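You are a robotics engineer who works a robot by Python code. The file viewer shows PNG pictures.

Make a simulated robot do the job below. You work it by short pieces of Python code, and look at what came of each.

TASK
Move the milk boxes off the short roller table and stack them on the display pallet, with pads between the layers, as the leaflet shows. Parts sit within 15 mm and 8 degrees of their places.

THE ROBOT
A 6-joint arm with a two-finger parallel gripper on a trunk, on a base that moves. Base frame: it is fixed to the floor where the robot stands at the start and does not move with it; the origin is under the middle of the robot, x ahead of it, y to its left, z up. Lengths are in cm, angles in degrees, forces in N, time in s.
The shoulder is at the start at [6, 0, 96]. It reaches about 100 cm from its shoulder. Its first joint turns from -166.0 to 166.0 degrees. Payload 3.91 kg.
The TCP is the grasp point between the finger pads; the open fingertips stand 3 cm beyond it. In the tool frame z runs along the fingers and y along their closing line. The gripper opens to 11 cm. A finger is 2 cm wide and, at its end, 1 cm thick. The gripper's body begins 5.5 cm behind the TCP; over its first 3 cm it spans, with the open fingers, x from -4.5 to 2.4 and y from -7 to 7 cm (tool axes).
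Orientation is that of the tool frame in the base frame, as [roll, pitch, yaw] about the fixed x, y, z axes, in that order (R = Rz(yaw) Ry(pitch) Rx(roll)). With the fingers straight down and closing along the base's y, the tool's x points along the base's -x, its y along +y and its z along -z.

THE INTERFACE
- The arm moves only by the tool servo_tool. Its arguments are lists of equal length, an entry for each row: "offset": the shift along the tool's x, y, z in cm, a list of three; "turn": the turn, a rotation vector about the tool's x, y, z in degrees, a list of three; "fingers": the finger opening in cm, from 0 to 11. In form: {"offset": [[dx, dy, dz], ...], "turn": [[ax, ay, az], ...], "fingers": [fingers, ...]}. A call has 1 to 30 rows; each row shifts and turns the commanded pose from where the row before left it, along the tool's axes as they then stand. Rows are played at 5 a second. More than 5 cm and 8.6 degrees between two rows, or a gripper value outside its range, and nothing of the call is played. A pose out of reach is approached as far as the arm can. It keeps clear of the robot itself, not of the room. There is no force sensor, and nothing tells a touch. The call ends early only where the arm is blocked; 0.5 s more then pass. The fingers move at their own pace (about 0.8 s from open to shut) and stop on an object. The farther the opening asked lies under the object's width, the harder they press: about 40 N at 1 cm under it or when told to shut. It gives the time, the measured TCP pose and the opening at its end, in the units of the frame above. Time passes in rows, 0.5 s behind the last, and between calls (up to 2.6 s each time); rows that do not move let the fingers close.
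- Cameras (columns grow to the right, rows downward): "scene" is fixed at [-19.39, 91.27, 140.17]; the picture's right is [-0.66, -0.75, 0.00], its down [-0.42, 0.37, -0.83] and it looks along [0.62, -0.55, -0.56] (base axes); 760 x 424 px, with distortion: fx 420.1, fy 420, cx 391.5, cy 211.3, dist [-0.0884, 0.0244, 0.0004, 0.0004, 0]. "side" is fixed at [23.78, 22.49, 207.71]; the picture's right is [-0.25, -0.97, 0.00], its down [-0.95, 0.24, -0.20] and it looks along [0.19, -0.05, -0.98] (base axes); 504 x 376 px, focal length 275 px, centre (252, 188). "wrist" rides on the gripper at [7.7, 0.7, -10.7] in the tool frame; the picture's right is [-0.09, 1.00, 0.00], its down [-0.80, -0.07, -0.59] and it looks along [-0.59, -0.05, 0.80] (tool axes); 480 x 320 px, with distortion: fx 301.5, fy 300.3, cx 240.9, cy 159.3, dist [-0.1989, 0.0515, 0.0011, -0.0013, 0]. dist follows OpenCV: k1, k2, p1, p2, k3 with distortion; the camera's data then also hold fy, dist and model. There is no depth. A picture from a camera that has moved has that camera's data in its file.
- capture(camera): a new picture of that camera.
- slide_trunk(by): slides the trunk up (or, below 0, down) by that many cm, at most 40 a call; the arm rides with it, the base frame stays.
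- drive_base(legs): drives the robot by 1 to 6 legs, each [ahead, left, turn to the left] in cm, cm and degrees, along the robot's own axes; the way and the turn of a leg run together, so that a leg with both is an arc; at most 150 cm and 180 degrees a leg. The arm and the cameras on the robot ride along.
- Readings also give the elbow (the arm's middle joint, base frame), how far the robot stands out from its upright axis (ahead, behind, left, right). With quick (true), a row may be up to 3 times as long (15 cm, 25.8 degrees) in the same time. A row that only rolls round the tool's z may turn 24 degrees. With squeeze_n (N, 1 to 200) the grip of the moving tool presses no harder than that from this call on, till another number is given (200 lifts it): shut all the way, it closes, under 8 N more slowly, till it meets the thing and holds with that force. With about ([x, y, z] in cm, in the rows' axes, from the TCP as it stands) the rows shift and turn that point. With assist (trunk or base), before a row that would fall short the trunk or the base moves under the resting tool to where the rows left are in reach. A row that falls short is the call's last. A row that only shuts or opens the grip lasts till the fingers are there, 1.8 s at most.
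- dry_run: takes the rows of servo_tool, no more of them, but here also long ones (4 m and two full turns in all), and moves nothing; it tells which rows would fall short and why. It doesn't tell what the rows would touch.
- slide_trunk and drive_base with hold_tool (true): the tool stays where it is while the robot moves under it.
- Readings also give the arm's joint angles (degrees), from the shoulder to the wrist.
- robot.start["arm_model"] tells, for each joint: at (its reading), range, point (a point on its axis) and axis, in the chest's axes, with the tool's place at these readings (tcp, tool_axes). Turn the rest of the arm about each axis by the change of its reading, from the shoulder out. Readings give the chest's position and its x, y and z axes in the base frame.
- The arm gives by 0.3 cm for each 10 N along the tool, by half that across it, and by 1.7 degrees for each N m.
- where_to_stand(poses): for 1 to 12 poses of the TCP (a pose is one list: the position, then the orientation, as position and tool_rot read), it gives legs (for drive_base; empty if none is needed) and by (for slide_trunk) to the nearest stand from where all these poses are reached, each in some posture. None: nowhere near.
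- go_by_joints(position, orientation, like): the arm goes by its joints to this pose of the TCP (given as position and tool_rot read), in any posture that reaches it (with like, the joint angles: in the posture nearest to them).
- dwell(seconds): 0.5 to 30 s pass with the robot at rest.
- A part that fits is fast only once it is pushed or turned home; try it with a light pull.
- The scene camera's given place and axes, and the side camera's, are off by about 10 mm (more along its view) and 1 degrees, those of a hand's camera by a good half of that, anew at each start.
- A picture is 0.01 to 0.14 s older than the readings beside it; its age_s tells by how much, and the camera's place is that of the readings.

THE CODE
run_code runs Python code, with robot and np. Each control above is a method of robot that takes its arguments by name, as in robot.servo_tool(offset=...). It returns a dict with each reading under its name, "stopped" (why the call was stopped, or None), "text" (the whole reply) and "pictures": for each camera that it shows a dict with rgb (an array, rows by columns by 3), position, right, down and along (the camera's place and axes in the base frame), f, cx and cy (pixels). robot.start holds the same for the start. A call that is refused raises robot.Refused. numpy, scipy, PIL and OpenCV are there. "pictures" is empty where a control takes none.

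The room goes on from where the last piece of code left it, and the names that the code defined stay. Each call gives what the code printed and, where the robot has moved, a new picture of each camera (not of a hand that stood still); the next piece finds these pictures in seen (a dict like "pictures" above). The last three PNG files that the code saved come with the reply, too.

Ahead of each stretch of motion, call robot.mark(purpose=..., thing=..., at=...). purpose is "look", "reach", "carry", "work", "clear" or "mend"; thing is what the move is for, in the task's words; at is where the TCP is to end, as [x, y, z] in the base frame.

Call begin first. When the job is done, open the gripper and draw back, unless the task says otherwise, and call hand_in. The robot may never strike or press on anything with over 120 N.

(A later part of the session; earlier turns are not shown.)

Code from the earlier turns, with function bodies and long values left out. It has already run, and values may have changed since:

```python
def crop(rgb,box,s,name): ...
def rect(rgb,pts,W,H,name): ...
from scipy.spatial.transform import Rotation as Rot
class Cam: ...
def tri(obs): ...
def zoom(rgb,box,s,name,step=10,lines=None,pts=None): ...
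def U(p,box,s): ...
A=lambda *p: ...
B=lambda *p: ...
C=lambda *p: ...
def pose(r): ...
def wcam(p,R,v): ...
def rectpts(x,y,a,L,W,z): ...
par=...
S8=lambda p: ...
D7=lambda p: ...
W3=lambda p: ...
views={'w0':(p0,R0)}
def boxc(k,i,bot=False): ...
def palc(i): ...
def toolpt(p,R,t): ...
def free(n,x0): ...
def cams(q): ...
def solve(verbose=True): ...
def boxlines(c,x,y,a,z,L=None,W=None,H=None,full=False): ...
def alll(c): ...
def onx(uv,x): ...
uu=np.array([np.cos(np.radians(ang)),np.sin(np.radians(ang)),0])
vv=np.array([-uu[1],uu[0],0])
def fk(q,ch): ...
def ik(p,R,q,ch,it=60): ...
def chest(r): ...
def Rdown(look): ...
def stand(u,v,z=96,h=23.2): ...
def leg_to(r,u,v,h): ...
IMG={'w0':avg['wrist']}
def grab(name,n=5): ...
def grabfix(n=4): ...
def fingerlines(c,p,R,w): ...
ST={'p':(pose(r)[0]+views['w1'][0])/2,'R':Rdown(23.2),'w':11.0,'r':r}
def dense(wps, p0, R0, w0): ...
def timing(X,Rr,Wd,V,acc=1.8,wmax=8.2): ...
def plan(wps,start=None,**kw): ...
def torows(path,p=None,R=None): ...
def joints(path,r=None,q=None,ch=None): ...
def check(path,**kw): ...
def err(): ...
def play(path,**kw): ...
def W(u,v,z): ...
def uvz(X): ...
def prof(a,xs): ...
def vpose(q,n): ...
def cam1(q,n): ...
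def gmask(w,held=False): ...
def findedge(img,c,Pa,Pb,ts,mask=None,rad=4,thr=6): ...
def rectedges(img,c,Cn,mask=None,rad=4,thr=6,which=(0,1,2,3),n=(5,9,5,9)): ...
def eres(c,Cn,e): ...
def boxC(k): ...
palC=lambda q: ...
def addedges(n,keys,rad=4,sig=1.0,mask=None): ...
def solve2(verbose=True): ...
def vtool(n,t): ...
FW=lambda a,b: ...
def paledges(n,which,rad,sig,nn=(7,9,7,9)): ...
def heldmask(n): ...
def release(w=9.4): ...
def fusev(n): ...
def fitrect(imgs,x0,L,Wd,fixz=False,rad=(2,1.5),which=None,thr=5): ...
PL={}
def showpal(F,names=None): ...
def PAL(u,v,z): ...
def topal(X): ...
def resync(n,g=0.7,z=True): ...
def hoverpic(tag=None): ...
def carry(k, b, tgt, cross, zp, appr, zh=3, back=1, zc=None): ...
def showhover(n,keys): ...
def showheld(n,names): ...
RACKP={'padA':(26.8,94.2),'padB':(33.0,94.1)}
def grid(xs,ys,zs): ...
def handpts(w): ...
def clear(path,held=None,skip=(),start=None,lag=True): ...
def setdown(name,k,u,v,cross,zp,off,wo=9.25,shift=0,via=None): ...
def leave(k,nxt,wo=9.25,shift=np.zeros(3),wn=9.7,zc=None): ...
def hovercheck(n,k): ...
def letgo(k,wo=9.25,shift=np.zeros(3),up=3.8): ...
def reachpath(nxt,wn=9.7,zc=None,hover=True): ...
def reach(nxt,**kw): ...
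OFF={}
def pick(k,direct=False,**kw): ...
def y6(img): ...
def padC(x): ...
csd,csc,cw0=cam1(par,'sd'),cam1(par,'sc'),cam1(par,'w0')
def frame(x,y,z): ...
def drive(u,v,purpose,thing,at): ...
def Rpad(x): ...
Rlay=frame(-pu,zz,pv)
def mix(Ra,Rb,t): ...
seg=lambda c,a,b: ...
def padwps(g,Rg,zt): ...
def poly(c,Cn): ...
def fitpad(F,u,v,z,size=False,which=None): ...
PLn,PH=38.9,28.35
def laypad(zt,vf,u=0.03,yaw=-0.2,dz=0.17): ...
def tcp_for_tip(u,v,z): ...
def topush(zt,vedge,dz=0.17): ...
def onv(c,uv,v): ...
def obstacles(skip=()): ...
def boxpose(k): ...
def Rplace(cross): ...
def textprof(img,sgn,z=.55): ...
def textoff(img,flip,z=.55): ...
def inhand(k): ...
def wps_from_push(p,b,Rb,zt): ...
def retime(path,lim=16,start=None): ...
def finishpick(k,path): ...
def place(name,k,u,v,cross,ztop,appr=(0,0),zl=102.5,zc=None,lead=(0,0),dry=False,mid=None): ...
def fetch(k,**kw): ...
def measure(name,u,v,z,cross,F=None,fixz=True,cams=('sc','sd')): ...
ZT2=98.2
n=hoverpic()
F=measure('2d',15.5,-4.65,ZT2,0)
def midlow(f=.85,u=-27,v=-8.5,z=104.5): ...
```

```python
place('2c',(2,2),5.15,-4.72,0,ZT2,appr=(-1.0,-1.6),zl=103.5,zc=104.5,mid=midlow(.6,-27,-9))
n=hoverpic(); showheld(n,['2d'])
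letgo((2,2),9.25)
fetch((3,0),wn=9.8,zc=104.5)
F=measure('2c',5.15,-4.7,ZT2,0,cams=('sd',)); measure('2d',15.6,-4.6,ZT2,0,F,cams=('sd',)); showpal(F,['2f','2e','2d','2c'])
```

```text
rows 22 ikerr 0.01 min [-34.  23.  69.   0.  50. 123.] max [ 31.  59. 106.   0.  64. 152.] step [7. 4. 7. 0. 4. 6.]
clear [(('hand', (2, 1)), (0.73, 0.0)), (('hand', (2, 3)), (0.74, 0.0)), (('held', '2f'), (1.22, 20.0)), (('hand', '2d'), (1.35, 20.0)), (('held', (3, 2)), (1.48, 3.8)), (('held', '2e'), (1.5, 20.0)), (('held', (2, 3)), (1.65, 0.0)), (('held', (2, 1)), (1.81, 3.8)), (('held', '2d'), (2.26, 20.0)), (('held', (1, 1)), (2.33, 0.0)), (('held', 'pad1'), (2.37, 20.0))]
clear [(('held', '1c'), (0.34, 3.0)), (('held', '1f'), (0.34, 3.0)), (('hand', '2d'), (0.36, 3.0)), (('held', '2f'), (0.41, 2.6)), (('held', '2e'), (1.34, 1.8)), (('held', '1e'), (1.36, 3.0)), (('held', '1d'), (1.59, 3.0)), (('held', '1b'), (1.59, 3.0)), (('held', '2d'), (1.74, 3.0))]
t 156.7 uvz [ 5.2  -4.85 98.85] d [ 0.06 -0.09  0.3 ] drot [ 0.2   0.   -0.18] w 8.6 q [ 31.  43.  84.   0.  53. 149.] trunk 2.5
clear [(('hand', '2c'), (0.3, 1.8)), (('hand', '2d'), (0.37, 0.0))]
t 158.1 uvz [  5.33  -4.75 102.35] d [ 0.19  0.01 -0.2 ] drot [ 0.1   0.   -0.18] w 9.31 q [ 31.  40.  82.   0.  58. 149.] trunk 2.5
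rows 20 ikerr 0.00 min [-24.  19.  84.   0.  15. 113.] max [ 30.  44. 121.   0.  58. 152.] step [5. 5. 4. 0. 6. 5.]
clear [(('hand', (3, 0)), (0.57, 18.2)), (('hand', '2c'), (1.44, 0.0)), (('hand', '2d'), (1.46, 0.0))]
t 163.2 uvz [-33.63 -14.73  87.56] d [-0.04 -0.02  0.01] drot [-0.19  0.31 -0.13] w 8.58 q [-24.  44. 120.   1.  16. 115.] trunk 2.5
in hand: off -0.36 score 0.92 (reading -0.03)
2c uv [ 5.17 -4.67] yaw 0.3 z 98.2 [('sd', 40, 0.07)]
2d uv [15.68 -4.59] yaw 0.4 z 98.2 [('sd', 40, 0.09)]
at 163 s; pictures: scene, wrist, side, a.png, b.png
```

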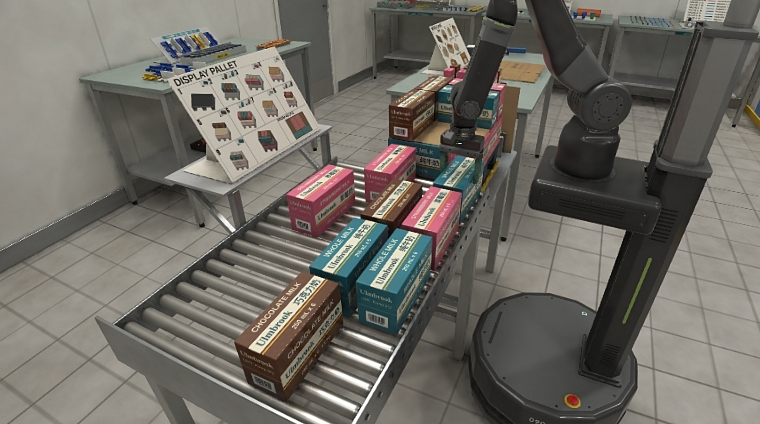

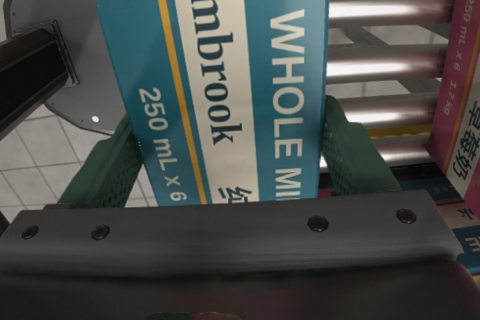

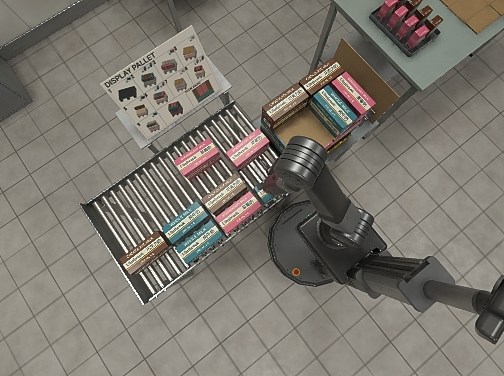

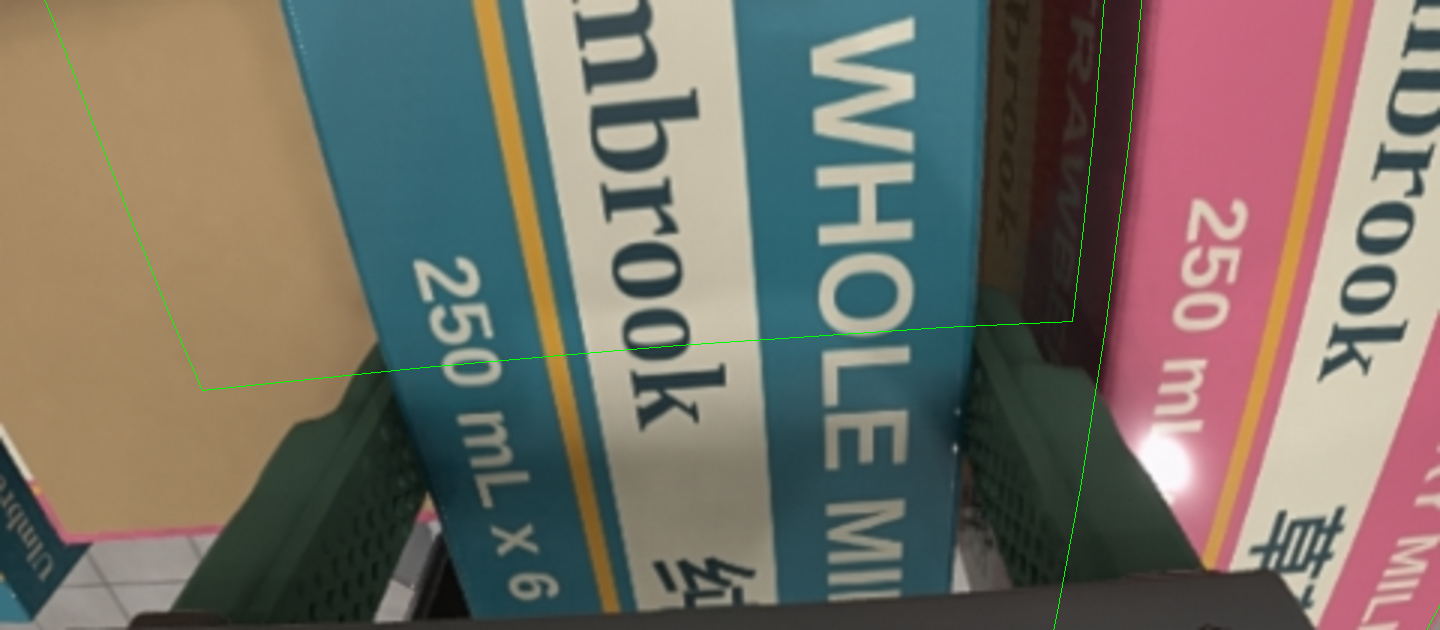

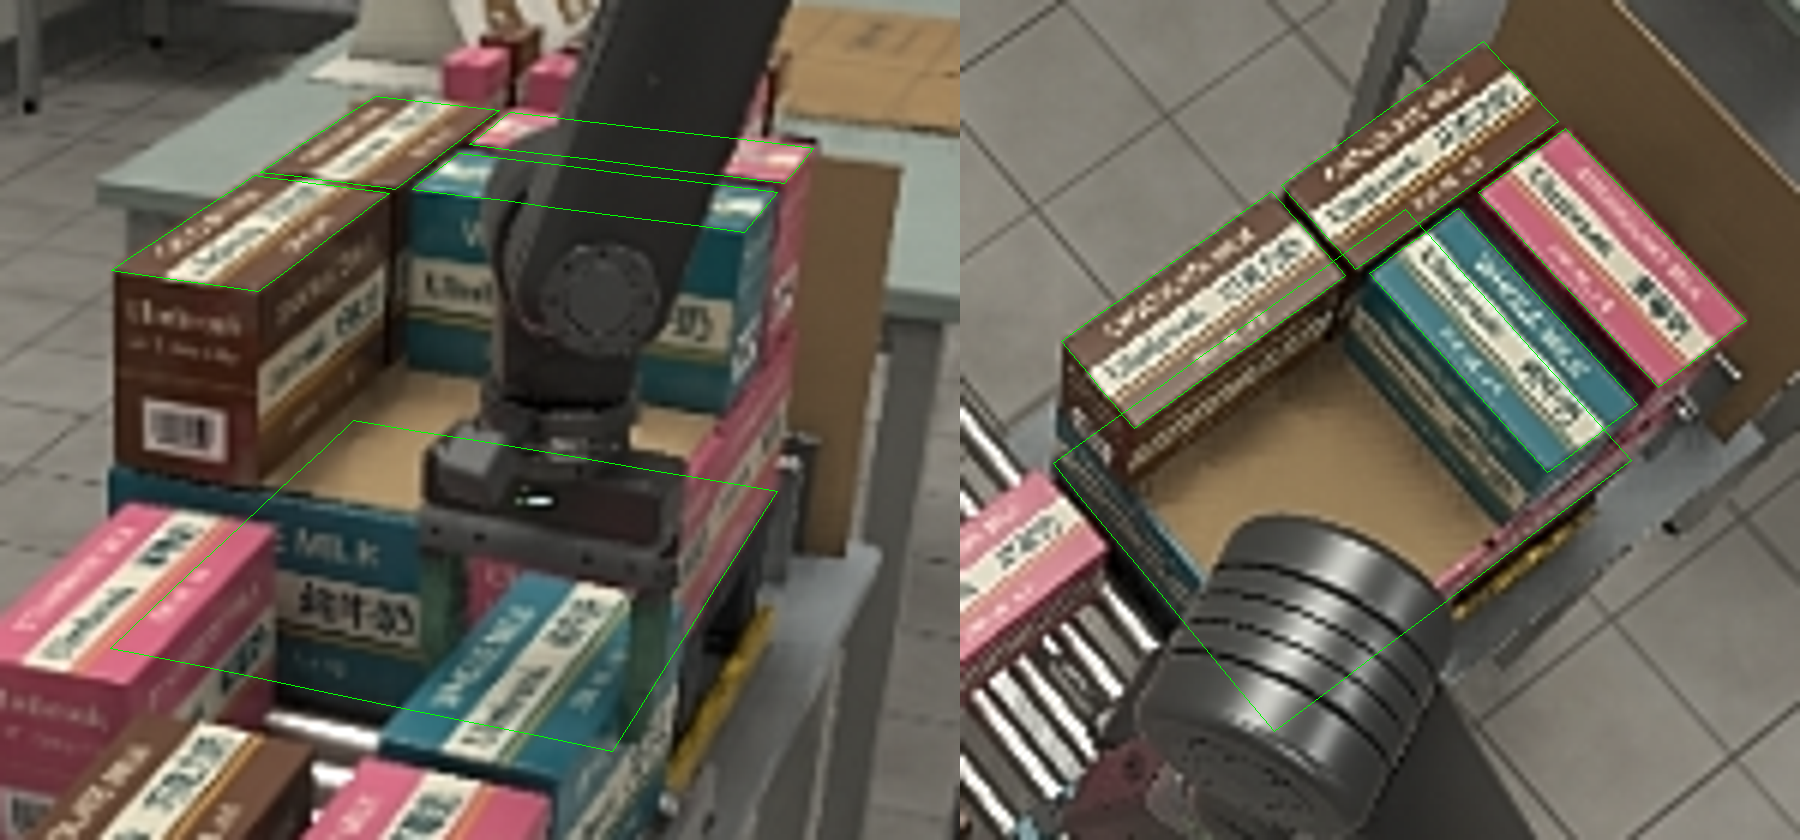

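```python
place('2b',(3,0),-5.2,-4.72,0,ZT2,appr=(-1.0,-1.6),zl=103.5,zc=104.5,mid=[dict(p=PAL(-12.5,-9,104.5),R=mix(ST['R'],Rplace(0),.9),b=5)])
n=hoverpic(); showheld(n,['2c'])
letgo((3,0),9.25)
fetch((3,2),wn=9.9,zc=104.5)
F=measure('2b',-5.2,-4.7,ZT2,0,cams=('sd',)); measure('2c',5.15,-4.7,ZT2,0,F,cams=('sd',)); showpal(F,['2f','2e','2d','2c','2b'])
```

```text
rows 20 ikerr 0.01 min [-24.  18.  94.   0.  17. 115.] max [ 20.  42. 121.   0.  54. 160.] step [4. 7. 5. 0. 8. 5.]
clear [(('held', '2e'), (1.24, 18.0)), (('hand', '2c'), (1.27, 18.0)), (('held', (2, 0)), (1.44, 0.0)), (('held', '2f'), (1.96, 18.0)), (('held', '2c'), (2.2, 18.0)), (('held', 'pad1'), (2.38, 18.0))]
clear [(('held', '1b'), (0.34, 3.0)), (('held', '1e'), (0.34, 3.0)), (('hand', '2c'), (0.38, 3.0)), (('held', '2e'), (0.42, 3.0)), (('held', '1f'), (1.06, 3.0)), (('held', '2f'), (1.11, 3.0)), (('held', '2c'), (1.68, 2.6)), (('held', '1a'), (1.7, 3.0)), (('held', '1c'), (1.8, 3.0))]
t 167.5 uvz [-4.97 -4.58 98.86] d [0.24 0.19 0.31] drot [0.1  0.1  0.02] w 8.58 q [ 20.  38.  94.   0.  48. 160.] trunk 2.5
clear [(('hand', '2b'), (0.3, 1.8)), (('hand', '2c'), (0.42, 1.8))]
t 169.2 uvz [ -5.05  -4.77 102.67] d [0.16 0.   0.12] drot [0.1  0.1  0.02] w 9.27 q [ 20.  34.  92.   0.  54. 160.] trunk 2.5
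rows 20 ikerr 0.01 min [-14.  32.  83.   0.  41. 101.] max [ 19.  55.  92.   0.  58. 164.] step [3. 3. 1. 0. 4. 6.]
clear [(('hand', (3, 2)), (0.62, 18.2)), (('hand', '2b'), (1.44, 0.0)), (('hand', '2c'), (1.55, 0.0)), (('hand', '2e'), (2.28, 9.6))]
t 174.4 uvz [-33.64   6.79  87.54] d [ 0.08  0.17 -0.01] drot [-0.3  -0.01 -0.3 ] w 8.58 q [-15.  55.  83.   0.  42. 103.] trunk 2.5
in hand: off -0.26 score 0.91 (reading 0.07)
2b uv [-4.92 -4.51] yaw 0.1 z 98.2 [('sd', 40, 0.09)]
2c uv [ 5.16 -4.67] yaw 0.2 z 98.2 [('sd', 40, 0.08)]
at 174 s; pictures: scene, wrist, side, a.png, b.png
```

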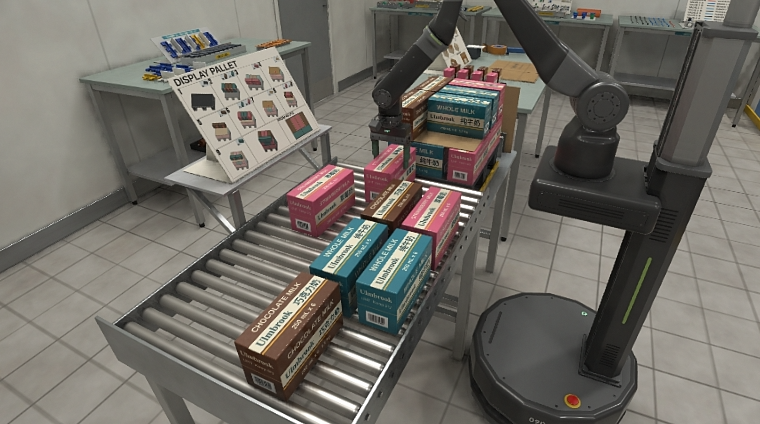

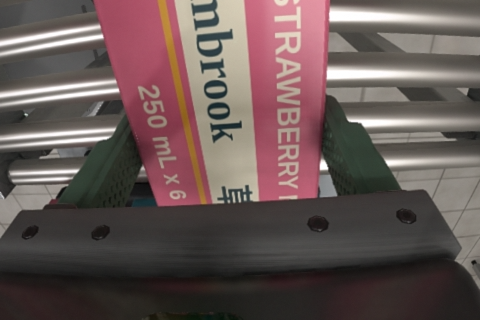

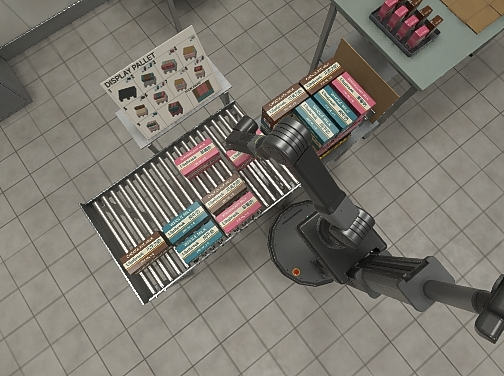

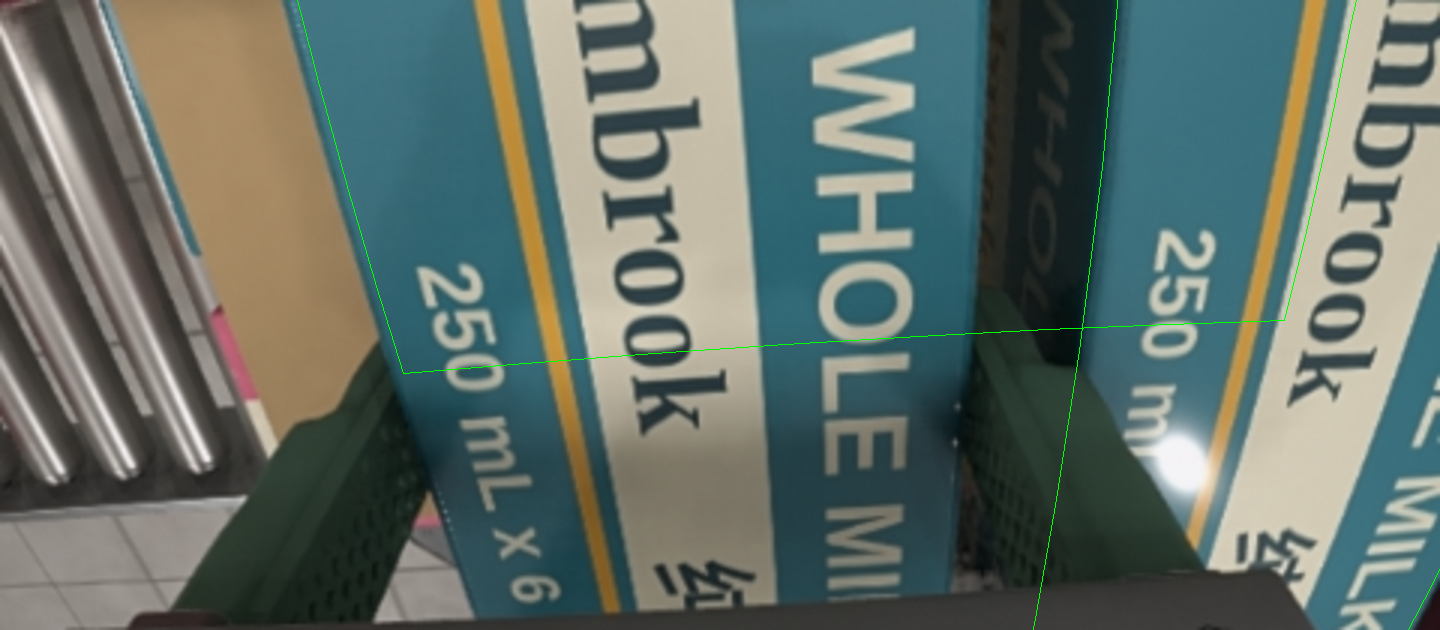

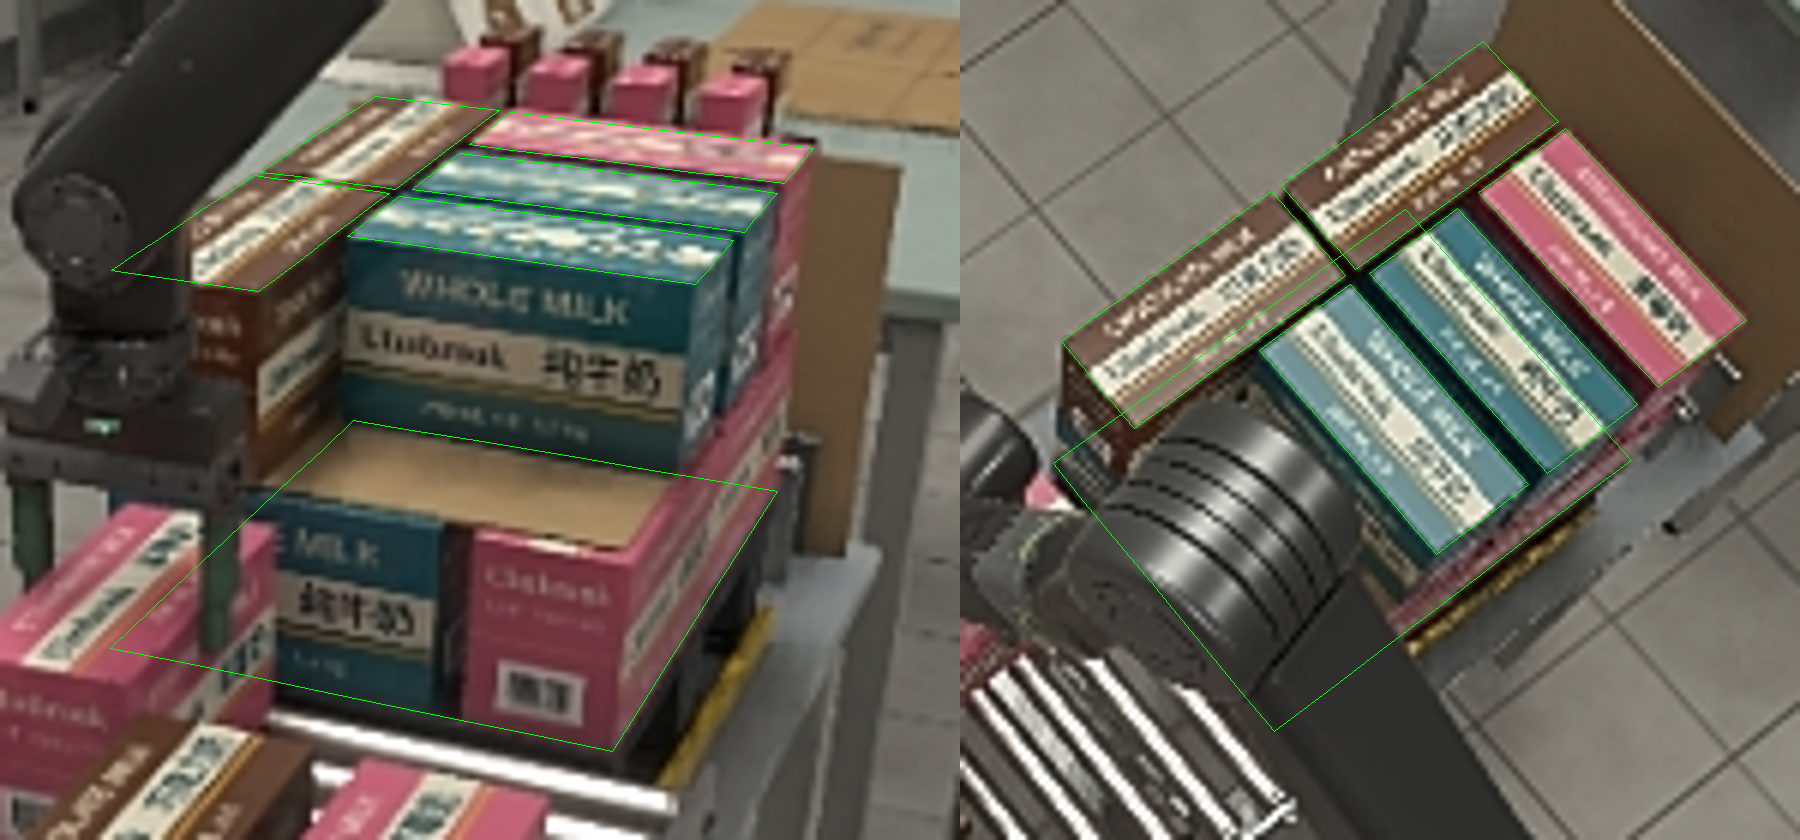

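```python
ST['p']=ST['p']+0.1*uu+0.08*vv
FLIP=False; OFF[(3,2)]=-0.1
place('2a',(3,2),-15.5,-4.72,0,ZT2,appr=(-1.0,-1.6),zl=103.5,lead=(0,-2),zc=104.5,mid=[dict(p=PAL(-27,-7,104.5),R=mix(ST['R'],Rplace(0),.85),b=5)])
n=hoverpic(); showheld(n,['2b'])
```

```text
rows 20 ikerr 0.01 min [-14.  24.  83.   0.  42.  -7.] max [  7.  54. 104.   0.  57. 102.] step [ 6.  5.  3.  0.  5. 13.]
clear [(('hand', '2b'), (1.49, 18.0)), (('held', '2e'), (1.63, 18.0)), (('held', (2, 1)), (2.33, 3.8)), (('held', 'pad1'), (2.41, 18.0)), (('held', '2b'), (2.44, 18.0))]
clear [(('held', '1a'), (0.34, 3.0)), (('held', '1e'), (0.34, 3.0)), (('hand', '2b'), (0.54, 3.0)), (('held', '2e'), (0.8, 2.6)), (('held', '1b'), (1.78, 3.0)), (('held', '2b'), (1.9, 2.6))]
t 178.8 uvz [-15.43  -5.35  98.89] d [ 0.07 -0.14  0.34] drot [ 0.1  -0.2  -0.48] w 8.58 q [  6.  34. 102.  -0.  44.  -6.] trunk 2.5
at 179 s; pictures: scene, wrist, side, a.png
```

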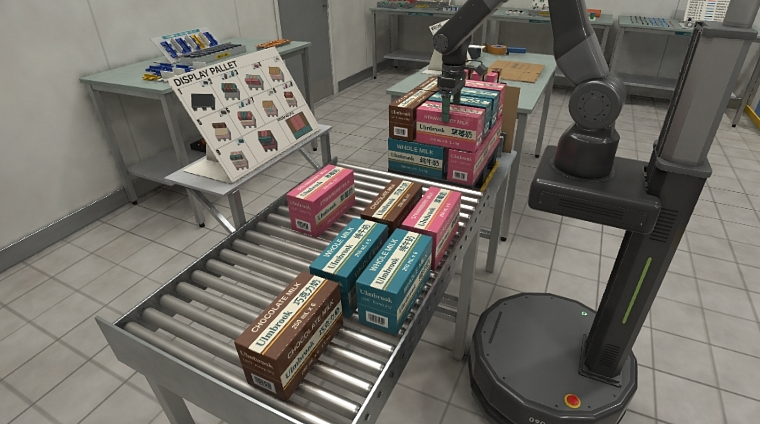

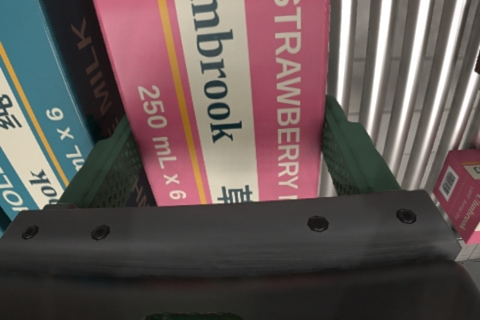

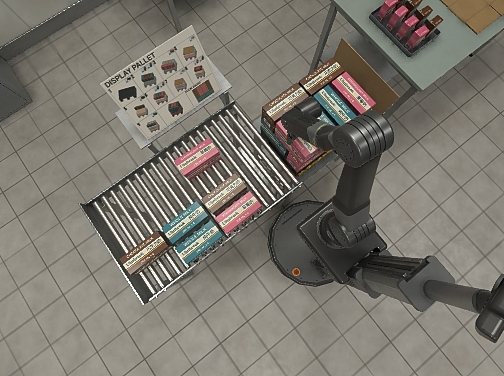

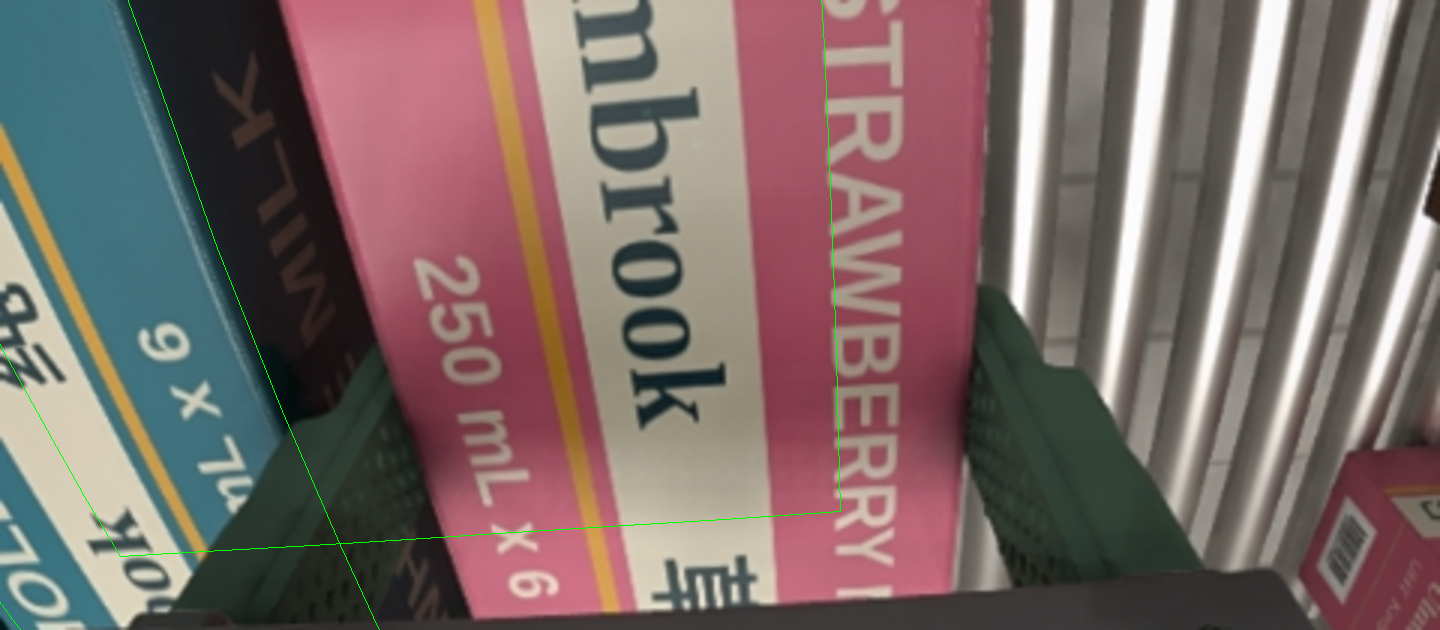

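```python
letgo((3,2),9.25)
ST['R']=Rot.from_euler('z',-0.2,degrees=True).as_matrix()@ST['R']
gB=W(33.34,1.42,94.12+3-2.5); RgB=Rpad([0,0,0,0.6])
p=ST['p']; ph=plan([dict(p=p+4*uu+[0,0,3],b=3),dict(p=W(30,1,105),R=RgB,w=3.4,b=4),dict(p=gB+[0,0,4.3],v=3)]); check(ph); clear(ph)
qg,e=ik(gB,RgB,joints(ph)[0][-1],chest(ST['r'])); print(qg.round(0),e)
def padwps2(g,Rg,zt):
    return [dict(p=g+[0,0,10.5],v=3.2,b=.8),dict(p=W(28.5,-9,zt+31.5),b=6),dict(p=W(19,-12,zt+37),R=mix(Rg,Rlay,.27),b=6),dict(p=W(5,-16,zt+25),R=mix(Rg,Rlay,.8),b=6),dict(p=PAL(0,-18.0,zt+4),R=Rlay)]
PADPTS=grid(np.linspace(-PLn/2,PLn/2,21),[-.15,.15],np.linspace(.4,.4+PH,15))
pc=plan(padwps2(gB,RgB,ZT2),start=(gB,RgB,0),wmax=7.8); check(pc,q=qg); clear(pc,PADPTS,skip=('padB','rack'),start=(gB,RgB,0.4))
print(joints(pc,q=qg)[0][:12].round(0)); print([ (round(float((PADPTS@R.T+p)[:,2].min()),1),uvz(p)[:2].round(1).tolist()) for p,R,w in pc][:14])
```

```text
clear [(('hand', '2a'), (0.3, 1.8)), (('hand', '2b'), (0.52, 0.0))]
t 181.2 uvz [-15.52  -5.33 102.49] d [-0.01 -0.11 -0.06] drot [-0.1  -0.1  -0.08] w 9.28 q [  7.  30. 100.  -0.  50.  -7.] trunk 2.5
rows 15 ikerr 0.00 min [  8.  28.  16.   0.  52. -48.] max [47. 76. 99.  0. 88. -8.] step [ 5.  6. 11.  0.  5.  5.]
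clear [(('hand', '2a'), (1.47, 0.0)), (('hand', '2b'), (1.54, 0.0)), (('hand', 'padB'), (2.11, 15.0))]
[ 47.  78.  18.   0.  84. -48.] 0.0019389532123836796
rows 29 ikerr 0.01 min [ 47.  19.  11.   0.  79. -78.] max [ 78.  77. 115. 101. 114. -24.] step [ 2.  8.  7.  7.  4. 10.]
clear []
[[ 47.  77.  18.   0.  85. -48.]
 [ 47.  76.  16.   0.  88. -48.]
 [ 47.  75.  14.   0.  92. -48.]
 [ 47.  74.  11.   0.  96. -48.]
 [ 48.  70.  13.   0.  97. -48.]
 [ 48.  65.  16.   0.  98. -49.]
 [ 49.  61.  18.   0. 101. -49.]
 [ 49.  58.  18.   0. 104. -50.]
 [ 50.  55.  16.   0. 109. -51.]
 [ 50.  51.  17.   0. 112. -51.]
 [ 52.  49.  18.   7. 114. -46.]
 [ 54.  45.  22.  13. 114. -40.]]
[(67.0, [33.3, 1.4]), (69.7, [33.3, 1.4]), (72.8, [33.3, 1.4]), (75.9, [33.3, 1.4]), (79.3, [32.8, 0.2]), (83.6, [31.9, -1.6]), (87.8, [31.1, -3.4]), (92.0, [30.3, -5.2]), (96.2, [29.4, -7.0]), (100.1, [27.7, -8.7]), (100.7, [26.1, -9.6]), (101.4, [24.2, -10.4]), (102.1, [22.0, -11.0]), (102.6, [19.8, -11.7])]
at 181 s; pictures: scene, wrist, side
```

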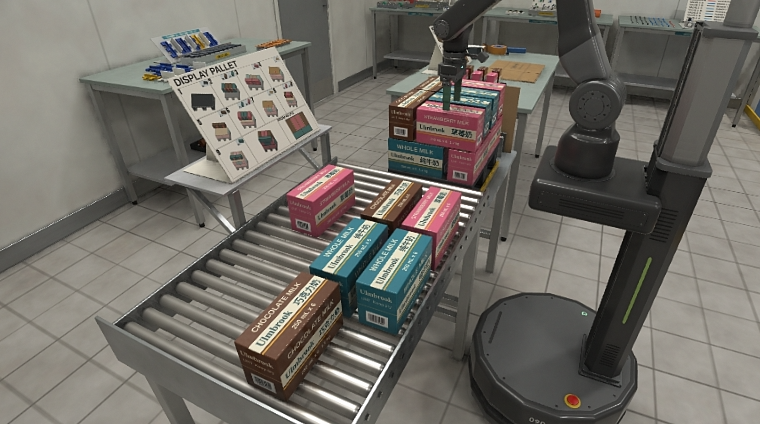

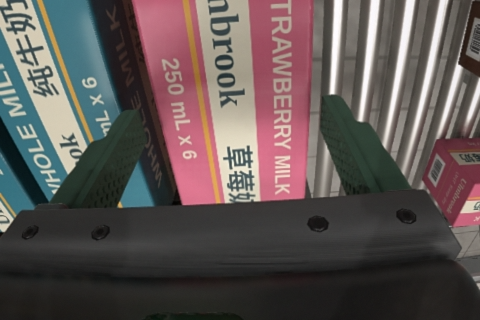

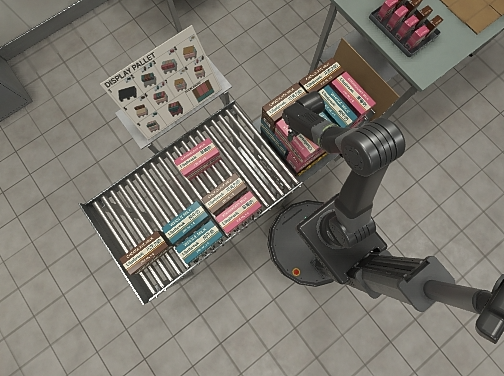

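```python
def armclear(path,pts,q):
    Q,_=joints(path,q=q); ch=chest(ST['r']); m=99
    for (p,R,w),qq in zip(path,Q):
        pt=fk(qq,ch)[3]; X=pts@R.T+p
        for a,b in((pt[1],pt[2]),(pt[2],pt[4]),(pt[0]-[0,0,10],pt[1])):
            t=np.clip((X-a)@(b-a)/((b-a)@(b-a)),0,1); m=min(m,np.linalg.norm(X-a-t[:,None]*(b-a),axis=1).min())
    return round(m,1)
def padwps2(g,Rg,zt):
    return [dict(p=g+[0,0,10.5]-2.5*vv,v=3.2,b=.8),dict(p=W(28.5,-13,zt+31.5),R=Rot.from_rotvec(uu*np.radians(3)).as_matrix()@Rg,b=6),dict(p=W(18,-14,zt+36),R=mix(Rg,Rlay,.3),b=6),dict(p=W(5,-16,zt+24),R=mix(Rg,Rlay,.8),b=6),dict(p=PAL(0,-18.0,zt+4),R=Rlay)]
pc=plan(padwps2(gB,RgB,ZT2),start=(gB,RgB,0),wmax=7.8); check(pc,q=qg); clear(pc,PADPTS,skip=('padB','rack'),start=(gB,RgB,0.4)); print('arm',armclear(pc,PADPTS,qg))
test=[ph[i] for i in (3,7,11,14)]+[(gB,RgB,3.4)]+pc[::2]+[pc[-1]]
t=robot.dry_run(**torows(test))['text']; print(t)
if t.startswith('every'):
    robot.mark(purpose='reach',thing='pad',at=gB.tolist())
    r=play(ph); n=hoverpic(); c=cam1(par,n)
    zoom(IMG[n],(0,0,480,210),3,'a.png',step=20,lines=[seg(c,W(33.34,-6,94.12),W(33.34,10,94.12))])
    F=grabfix()
    for m,u in zip('abcd',(-15.5,-5,5.15,15.6)): measure('2'+m,u,-4.65,ZT2,0,F)
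```

```text
rows 28 ikerr 0.01 min [ 47.  20.  19.   0.  78. -78.] max [ 78.  77. 115. 101. 110. -26.] step [ 2.  8.  8.  7.  4. 11.]
clear []
arm 20.2
every row is in reach
t 184.7 uvz [33.5   1.54 98.75] d [ 0.16  0.12 -0.17] drot [0.1 0.4 0.1] w 3.39 q [ 47.  75.  16.   0.  88. -48.] trunk 2.5
2a uv [-15.47  -4.82] yaw -0.4 z 98.2 [('sc', 40, 0.11), ('sd', 40, 0.02)]
2b uv [-4.92 -4.48] yaw 0.2 z 98.21 [('sc', 40, 0.12), ('sd', 40, 0.07)]
2c uv [ 5.11 -4.69] yaw 0.2 z 98.3 [('sc', 39, 0.07), ('sd', 39, 0.08)]
2d uv [15.55 -4.64] yaw 0.1 z 98.37 [('sc', 40, 0.08), ('sd', 34, 0.1)]
at 185 s; pictures: scene, wrist, side, a.png
```

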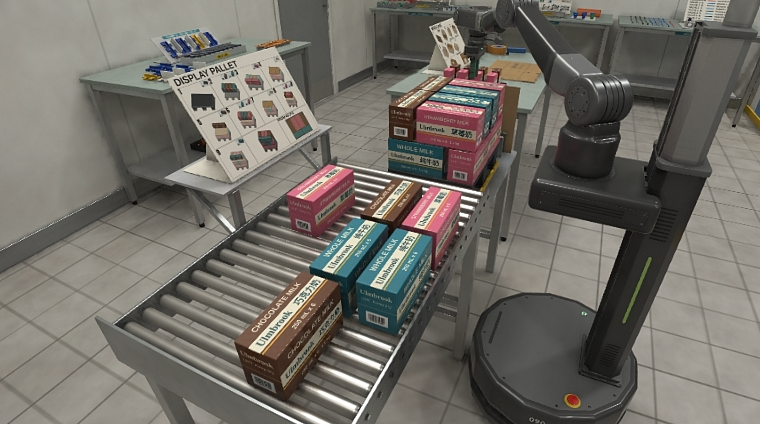

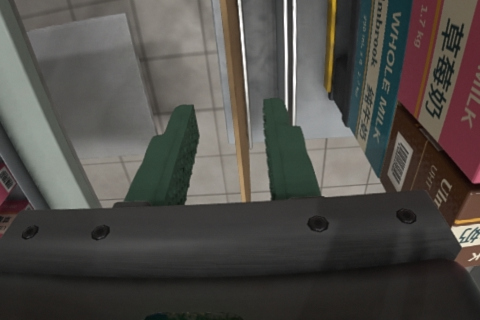

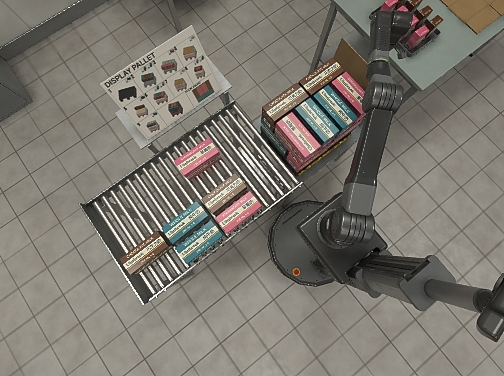

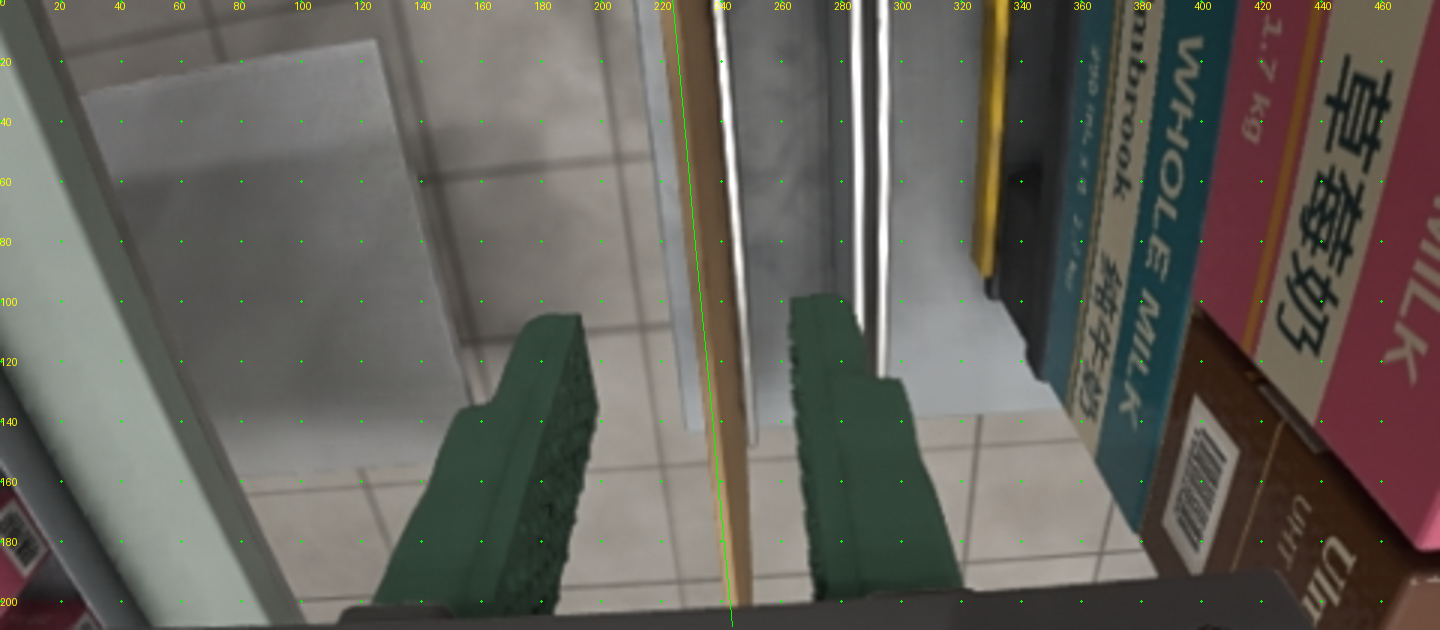

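```python
E=uvz(c.onz([W3((668,0)),W3((700,300)),W3((731,603))],94.12)); pf=np.polyfit(E[:,1],E[:,0],1); vp=uvz(views[n][0]); du=np.polyval(pf,1.4)-vp[0]; print(E.round(2),np.degrees(-pf[0]),du)
assert abs(du)<0.5
g=gB+du*uu+[0,0,0.1]; RgB=Rpad([0,0,0,0.45])
pg=plan([dict(p=g,R=RgB,v=2.2)]); pg+=[(g,RgB,0.0)]
r=play(pg); assert 0.08<r['width']<0.4
pc=plan(padwps2(g,RgB,ZT2),wmax=7.6); ok=check(pc); m=clear(pc,PADPTS,skip=('padB','rack')); t=robot.dry_run(**torows(pc))['text']; print(t)
assert ok and m>2 and len(pc)<=30 and t.startswith('every')
robot.mark(purpose='carry',thing='pad',at=PAL(0,-18.0,ZT2+.2).tolist())
r=play(pc); del RACKP['padB']; n=hoverpic(); F=grabfix()
x=fitpad(F,0,-3.4,ZT2+4.2,True); print('tcp',topal(views[n][0]).round(2),views[n][0][2].round(2),'cmd',topal(ST['p']).round(2),ST['p'][2])
c=cam1(par,n); zoom(IMG[n],(0,0,300,210),4.5,'a.png',step=0,lines=sum([boxlines(c,*PL[m]) for m in ['2b','2c']],[]))
zoom(F['side'],(245,50,395,200),6,'b.png',step=0,lines=poly(csd,rectpts(*x[:3],*x[4:],x[3])))
```

```text
[[33.41 -4.05 94.12]
 [33.36  1.32 94.12]
 [33.31  9.18 94.12]] 0.43440683874643105 -0.13742762818072407
t 187.1 uvz [33.22  1.49 94.71] d [ 0.01  0.07 -0.01] drot [0.2  0.   0.15] w 0.22 q [ 47.  76.  21.   0.  83. -47.] trunk 2.5
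rows 29 ikerr 0.01 min [ 47.  19.  21.   0.  78. -78.] max [ 78.  76. 115. 101. 109. -26.] step [ 2.  8.  7.  7.  4. 10.]
clear []
every row is in reach
t 193.8 uvz [  0.32 -18.61 102.13] d [ 0.24 -0.32 -0.07] drot [-0.2   0.1   0.12] w 0.22 q [ 78.  53. 115. 101.  87. -78.] trunk 2.5
pad uv [ 0.32 -3.73] yaw 0.37 z,L,H [102.16  38.76  28.28] [(57, np.float64(0.12)), (60, np.float64(0.1))]
tcp [  0.23 -18.22] 102.12 cmd [  0. -18.] 102.2
at 194 s; pictures: scene, wrist, side, a.png, b.png
```

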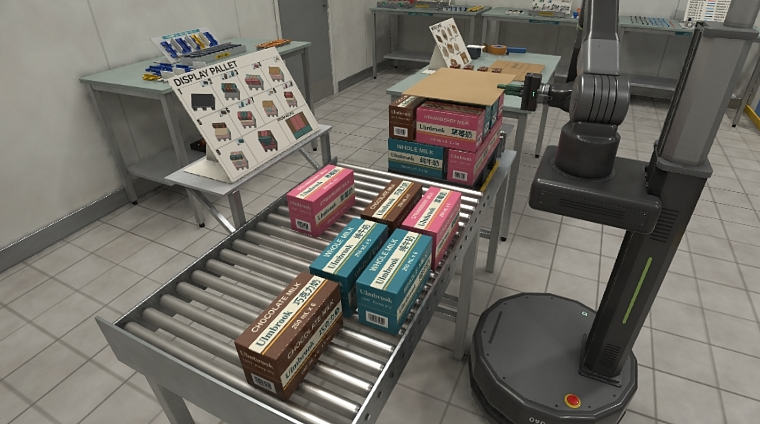

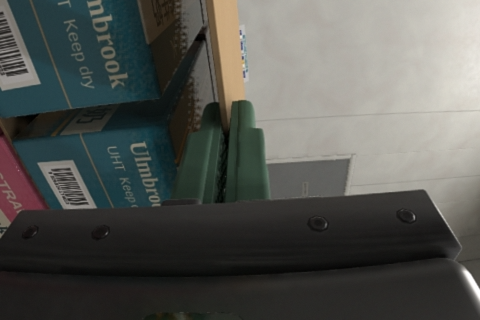

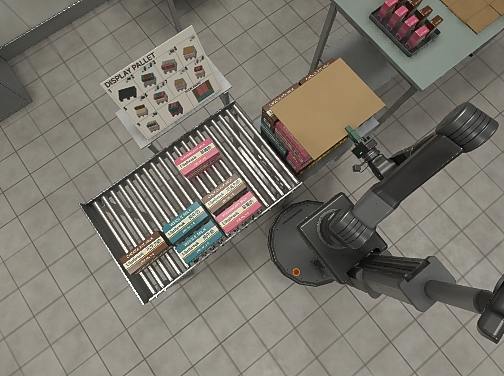

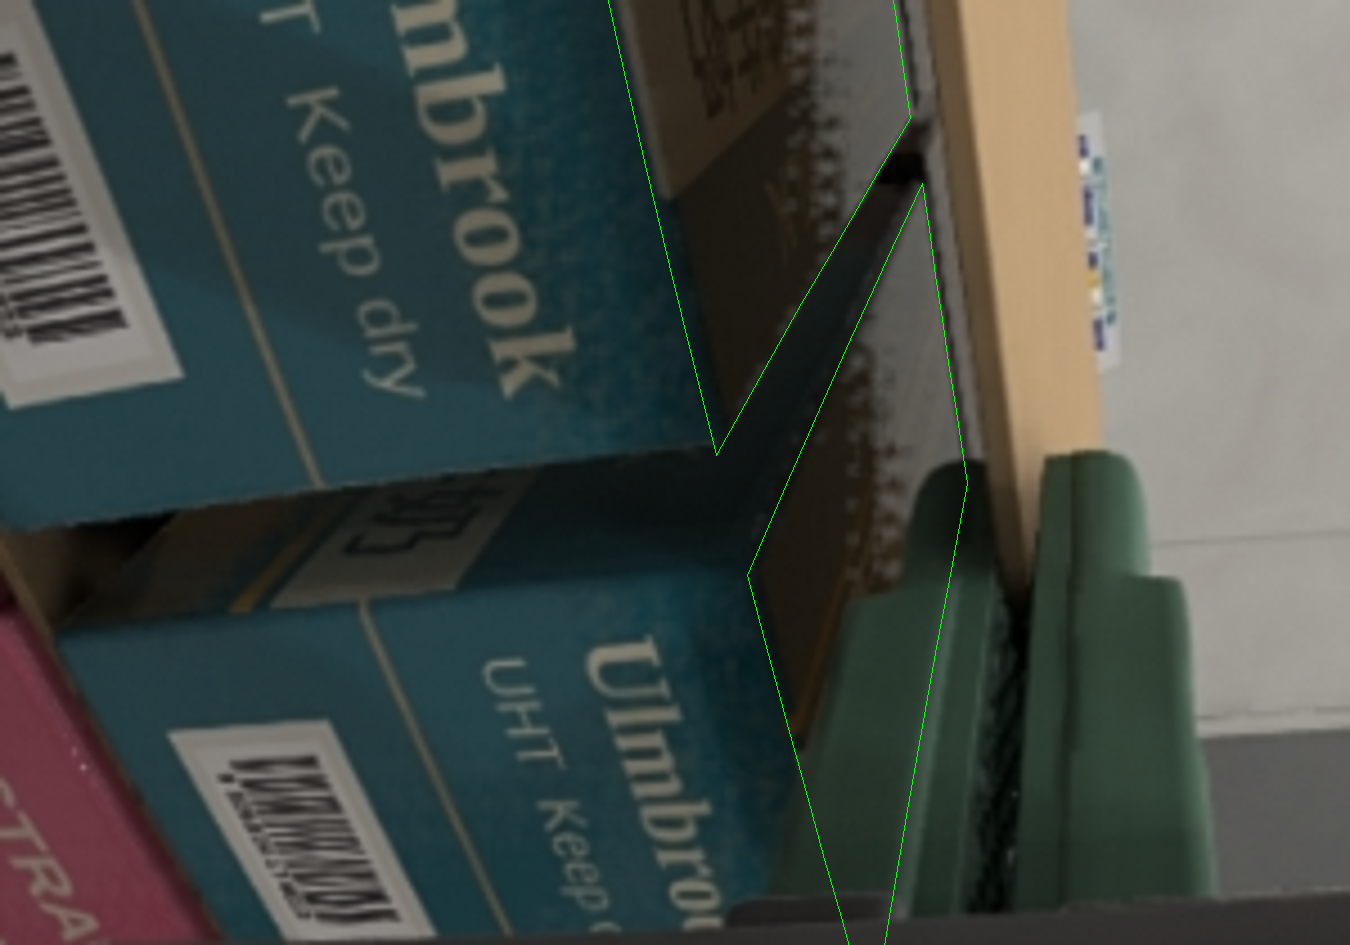

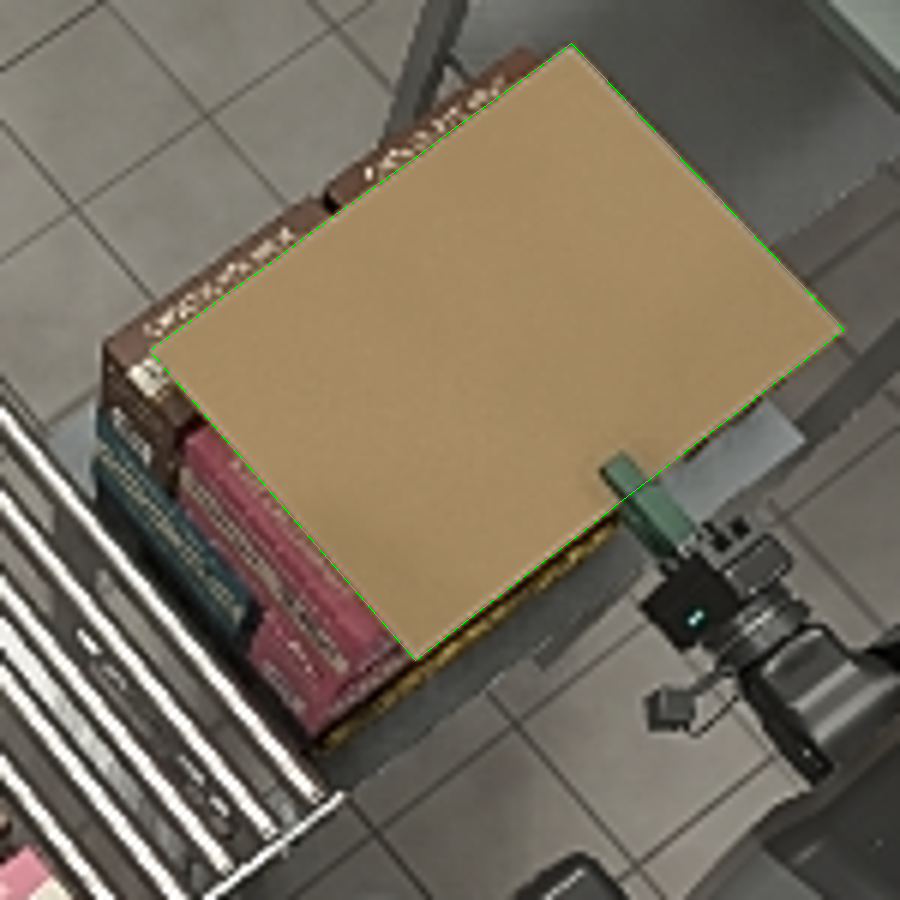

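```python
laypad(ZT2,-14.42,u=-0.33,yaw=-0.35,dz=-0.1)
topush(ZT2,-17.6,dz=-0.05); n=hoverpic(); F=grabfix(); x=fitpad(F,0,-3.5,ZT2+.33)
c=cam1(par,n); zoom(IMG[n],(220,0,400,210),5,'a.png',step=10,lines=fingerlines(c,*views[n],ST['r']['width']))
p,R=views[n]; tip=p+R@[0,ST['r']['width']/2,3]; print('tip',topal(tip).round(2),tip[2].round(2))
print(IMG[n][60:90,284:308].astype(float).mean(0).round(0).T)
zoom(F['side'],(245,50,395,200),6,'b.png',step=0,lines=poly(csd,rectpts(*x[:3],*x[4:],x[3])))
```

```text
rows 4 ikerr 0.01 min [ 78.  55. 114. 102.  88. -84.] max [ 78.  61. 115. 102.  89. -80.] step [0. 3. 0. 0. 0. 2.]
clear [(('hand', '2c'), (0.3, 4.0)), (('hand', '2b'), (0.5, 4.0))]
t 195.0 uvz [ -0.04 -18.19  98.61] d [ 0.22 -0.07  0.01] drot [0.2  0.1  0.47] w 0.22 q [ 78.  60. 113. 102.  89. -84.] trunk 2.5
rows 7 ikerr 0.01 min [ 78.  53. 114.  93.  72. -84.] max [ 84.  61. 116. 102.  89. -78.] step [3. 2. 1. 4. 5. 2.]
clear [(('hand', '2c'), (0.3, 0.4)), (('hand', '2b'), (0.5, 0.4))]
[(np.float64(-14.8), np.float64(101.6)), (np.float64(-15.7), np.float64(101.54)), (np.float64(-17.6), np.float64(101.37)), (np.float64(-18.4), np.float64(100.54)), (np.float64(-18.5), np.float64(99.42)), (np.float64(-18.6), np.float64(98.66)), (np.float64(-18.6), np.float64(98.35))]
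t 197.7 uvz [  0.15 -22.61  96.38] d [0.04 0.03 0.02] drot [0.4  0.   0.22] w 6.03 q [ 83.  53. 116.  93.  72. -78.] trunk 2.5
pad uv [-0.22 -3.31] yaw 0.03 z,L,H [98.72 39.38 28.78] [(59, np.float64(0.19)), (60, np.float64(0.1))]
tip [  0.06 -18.57] 98.35
[[ 16.  15.  15.  14.  14.  14.  14.  14.  14.  25.  58.  83.  86.  84.  94. 143. 183. 186. 186. 186. 187. 187. 188. 187.]
 [ 22.  22.  21.  21.  21.  21.  21.  20.  18.  23.  50.  70.  70.  67.  74. 119. 155. 157. 156. 157. 157. 158. 159. 158.]
 [ 22.  21.  20.  20.  20.  20.  20.  19.  16.  17.  37.  52.  50.  46.  49.  88. 120. 119. 118. 118. 119. 120. 120. 120.]]
at 198 s; pictures: scene, wrist, side, a.png, b.png
```

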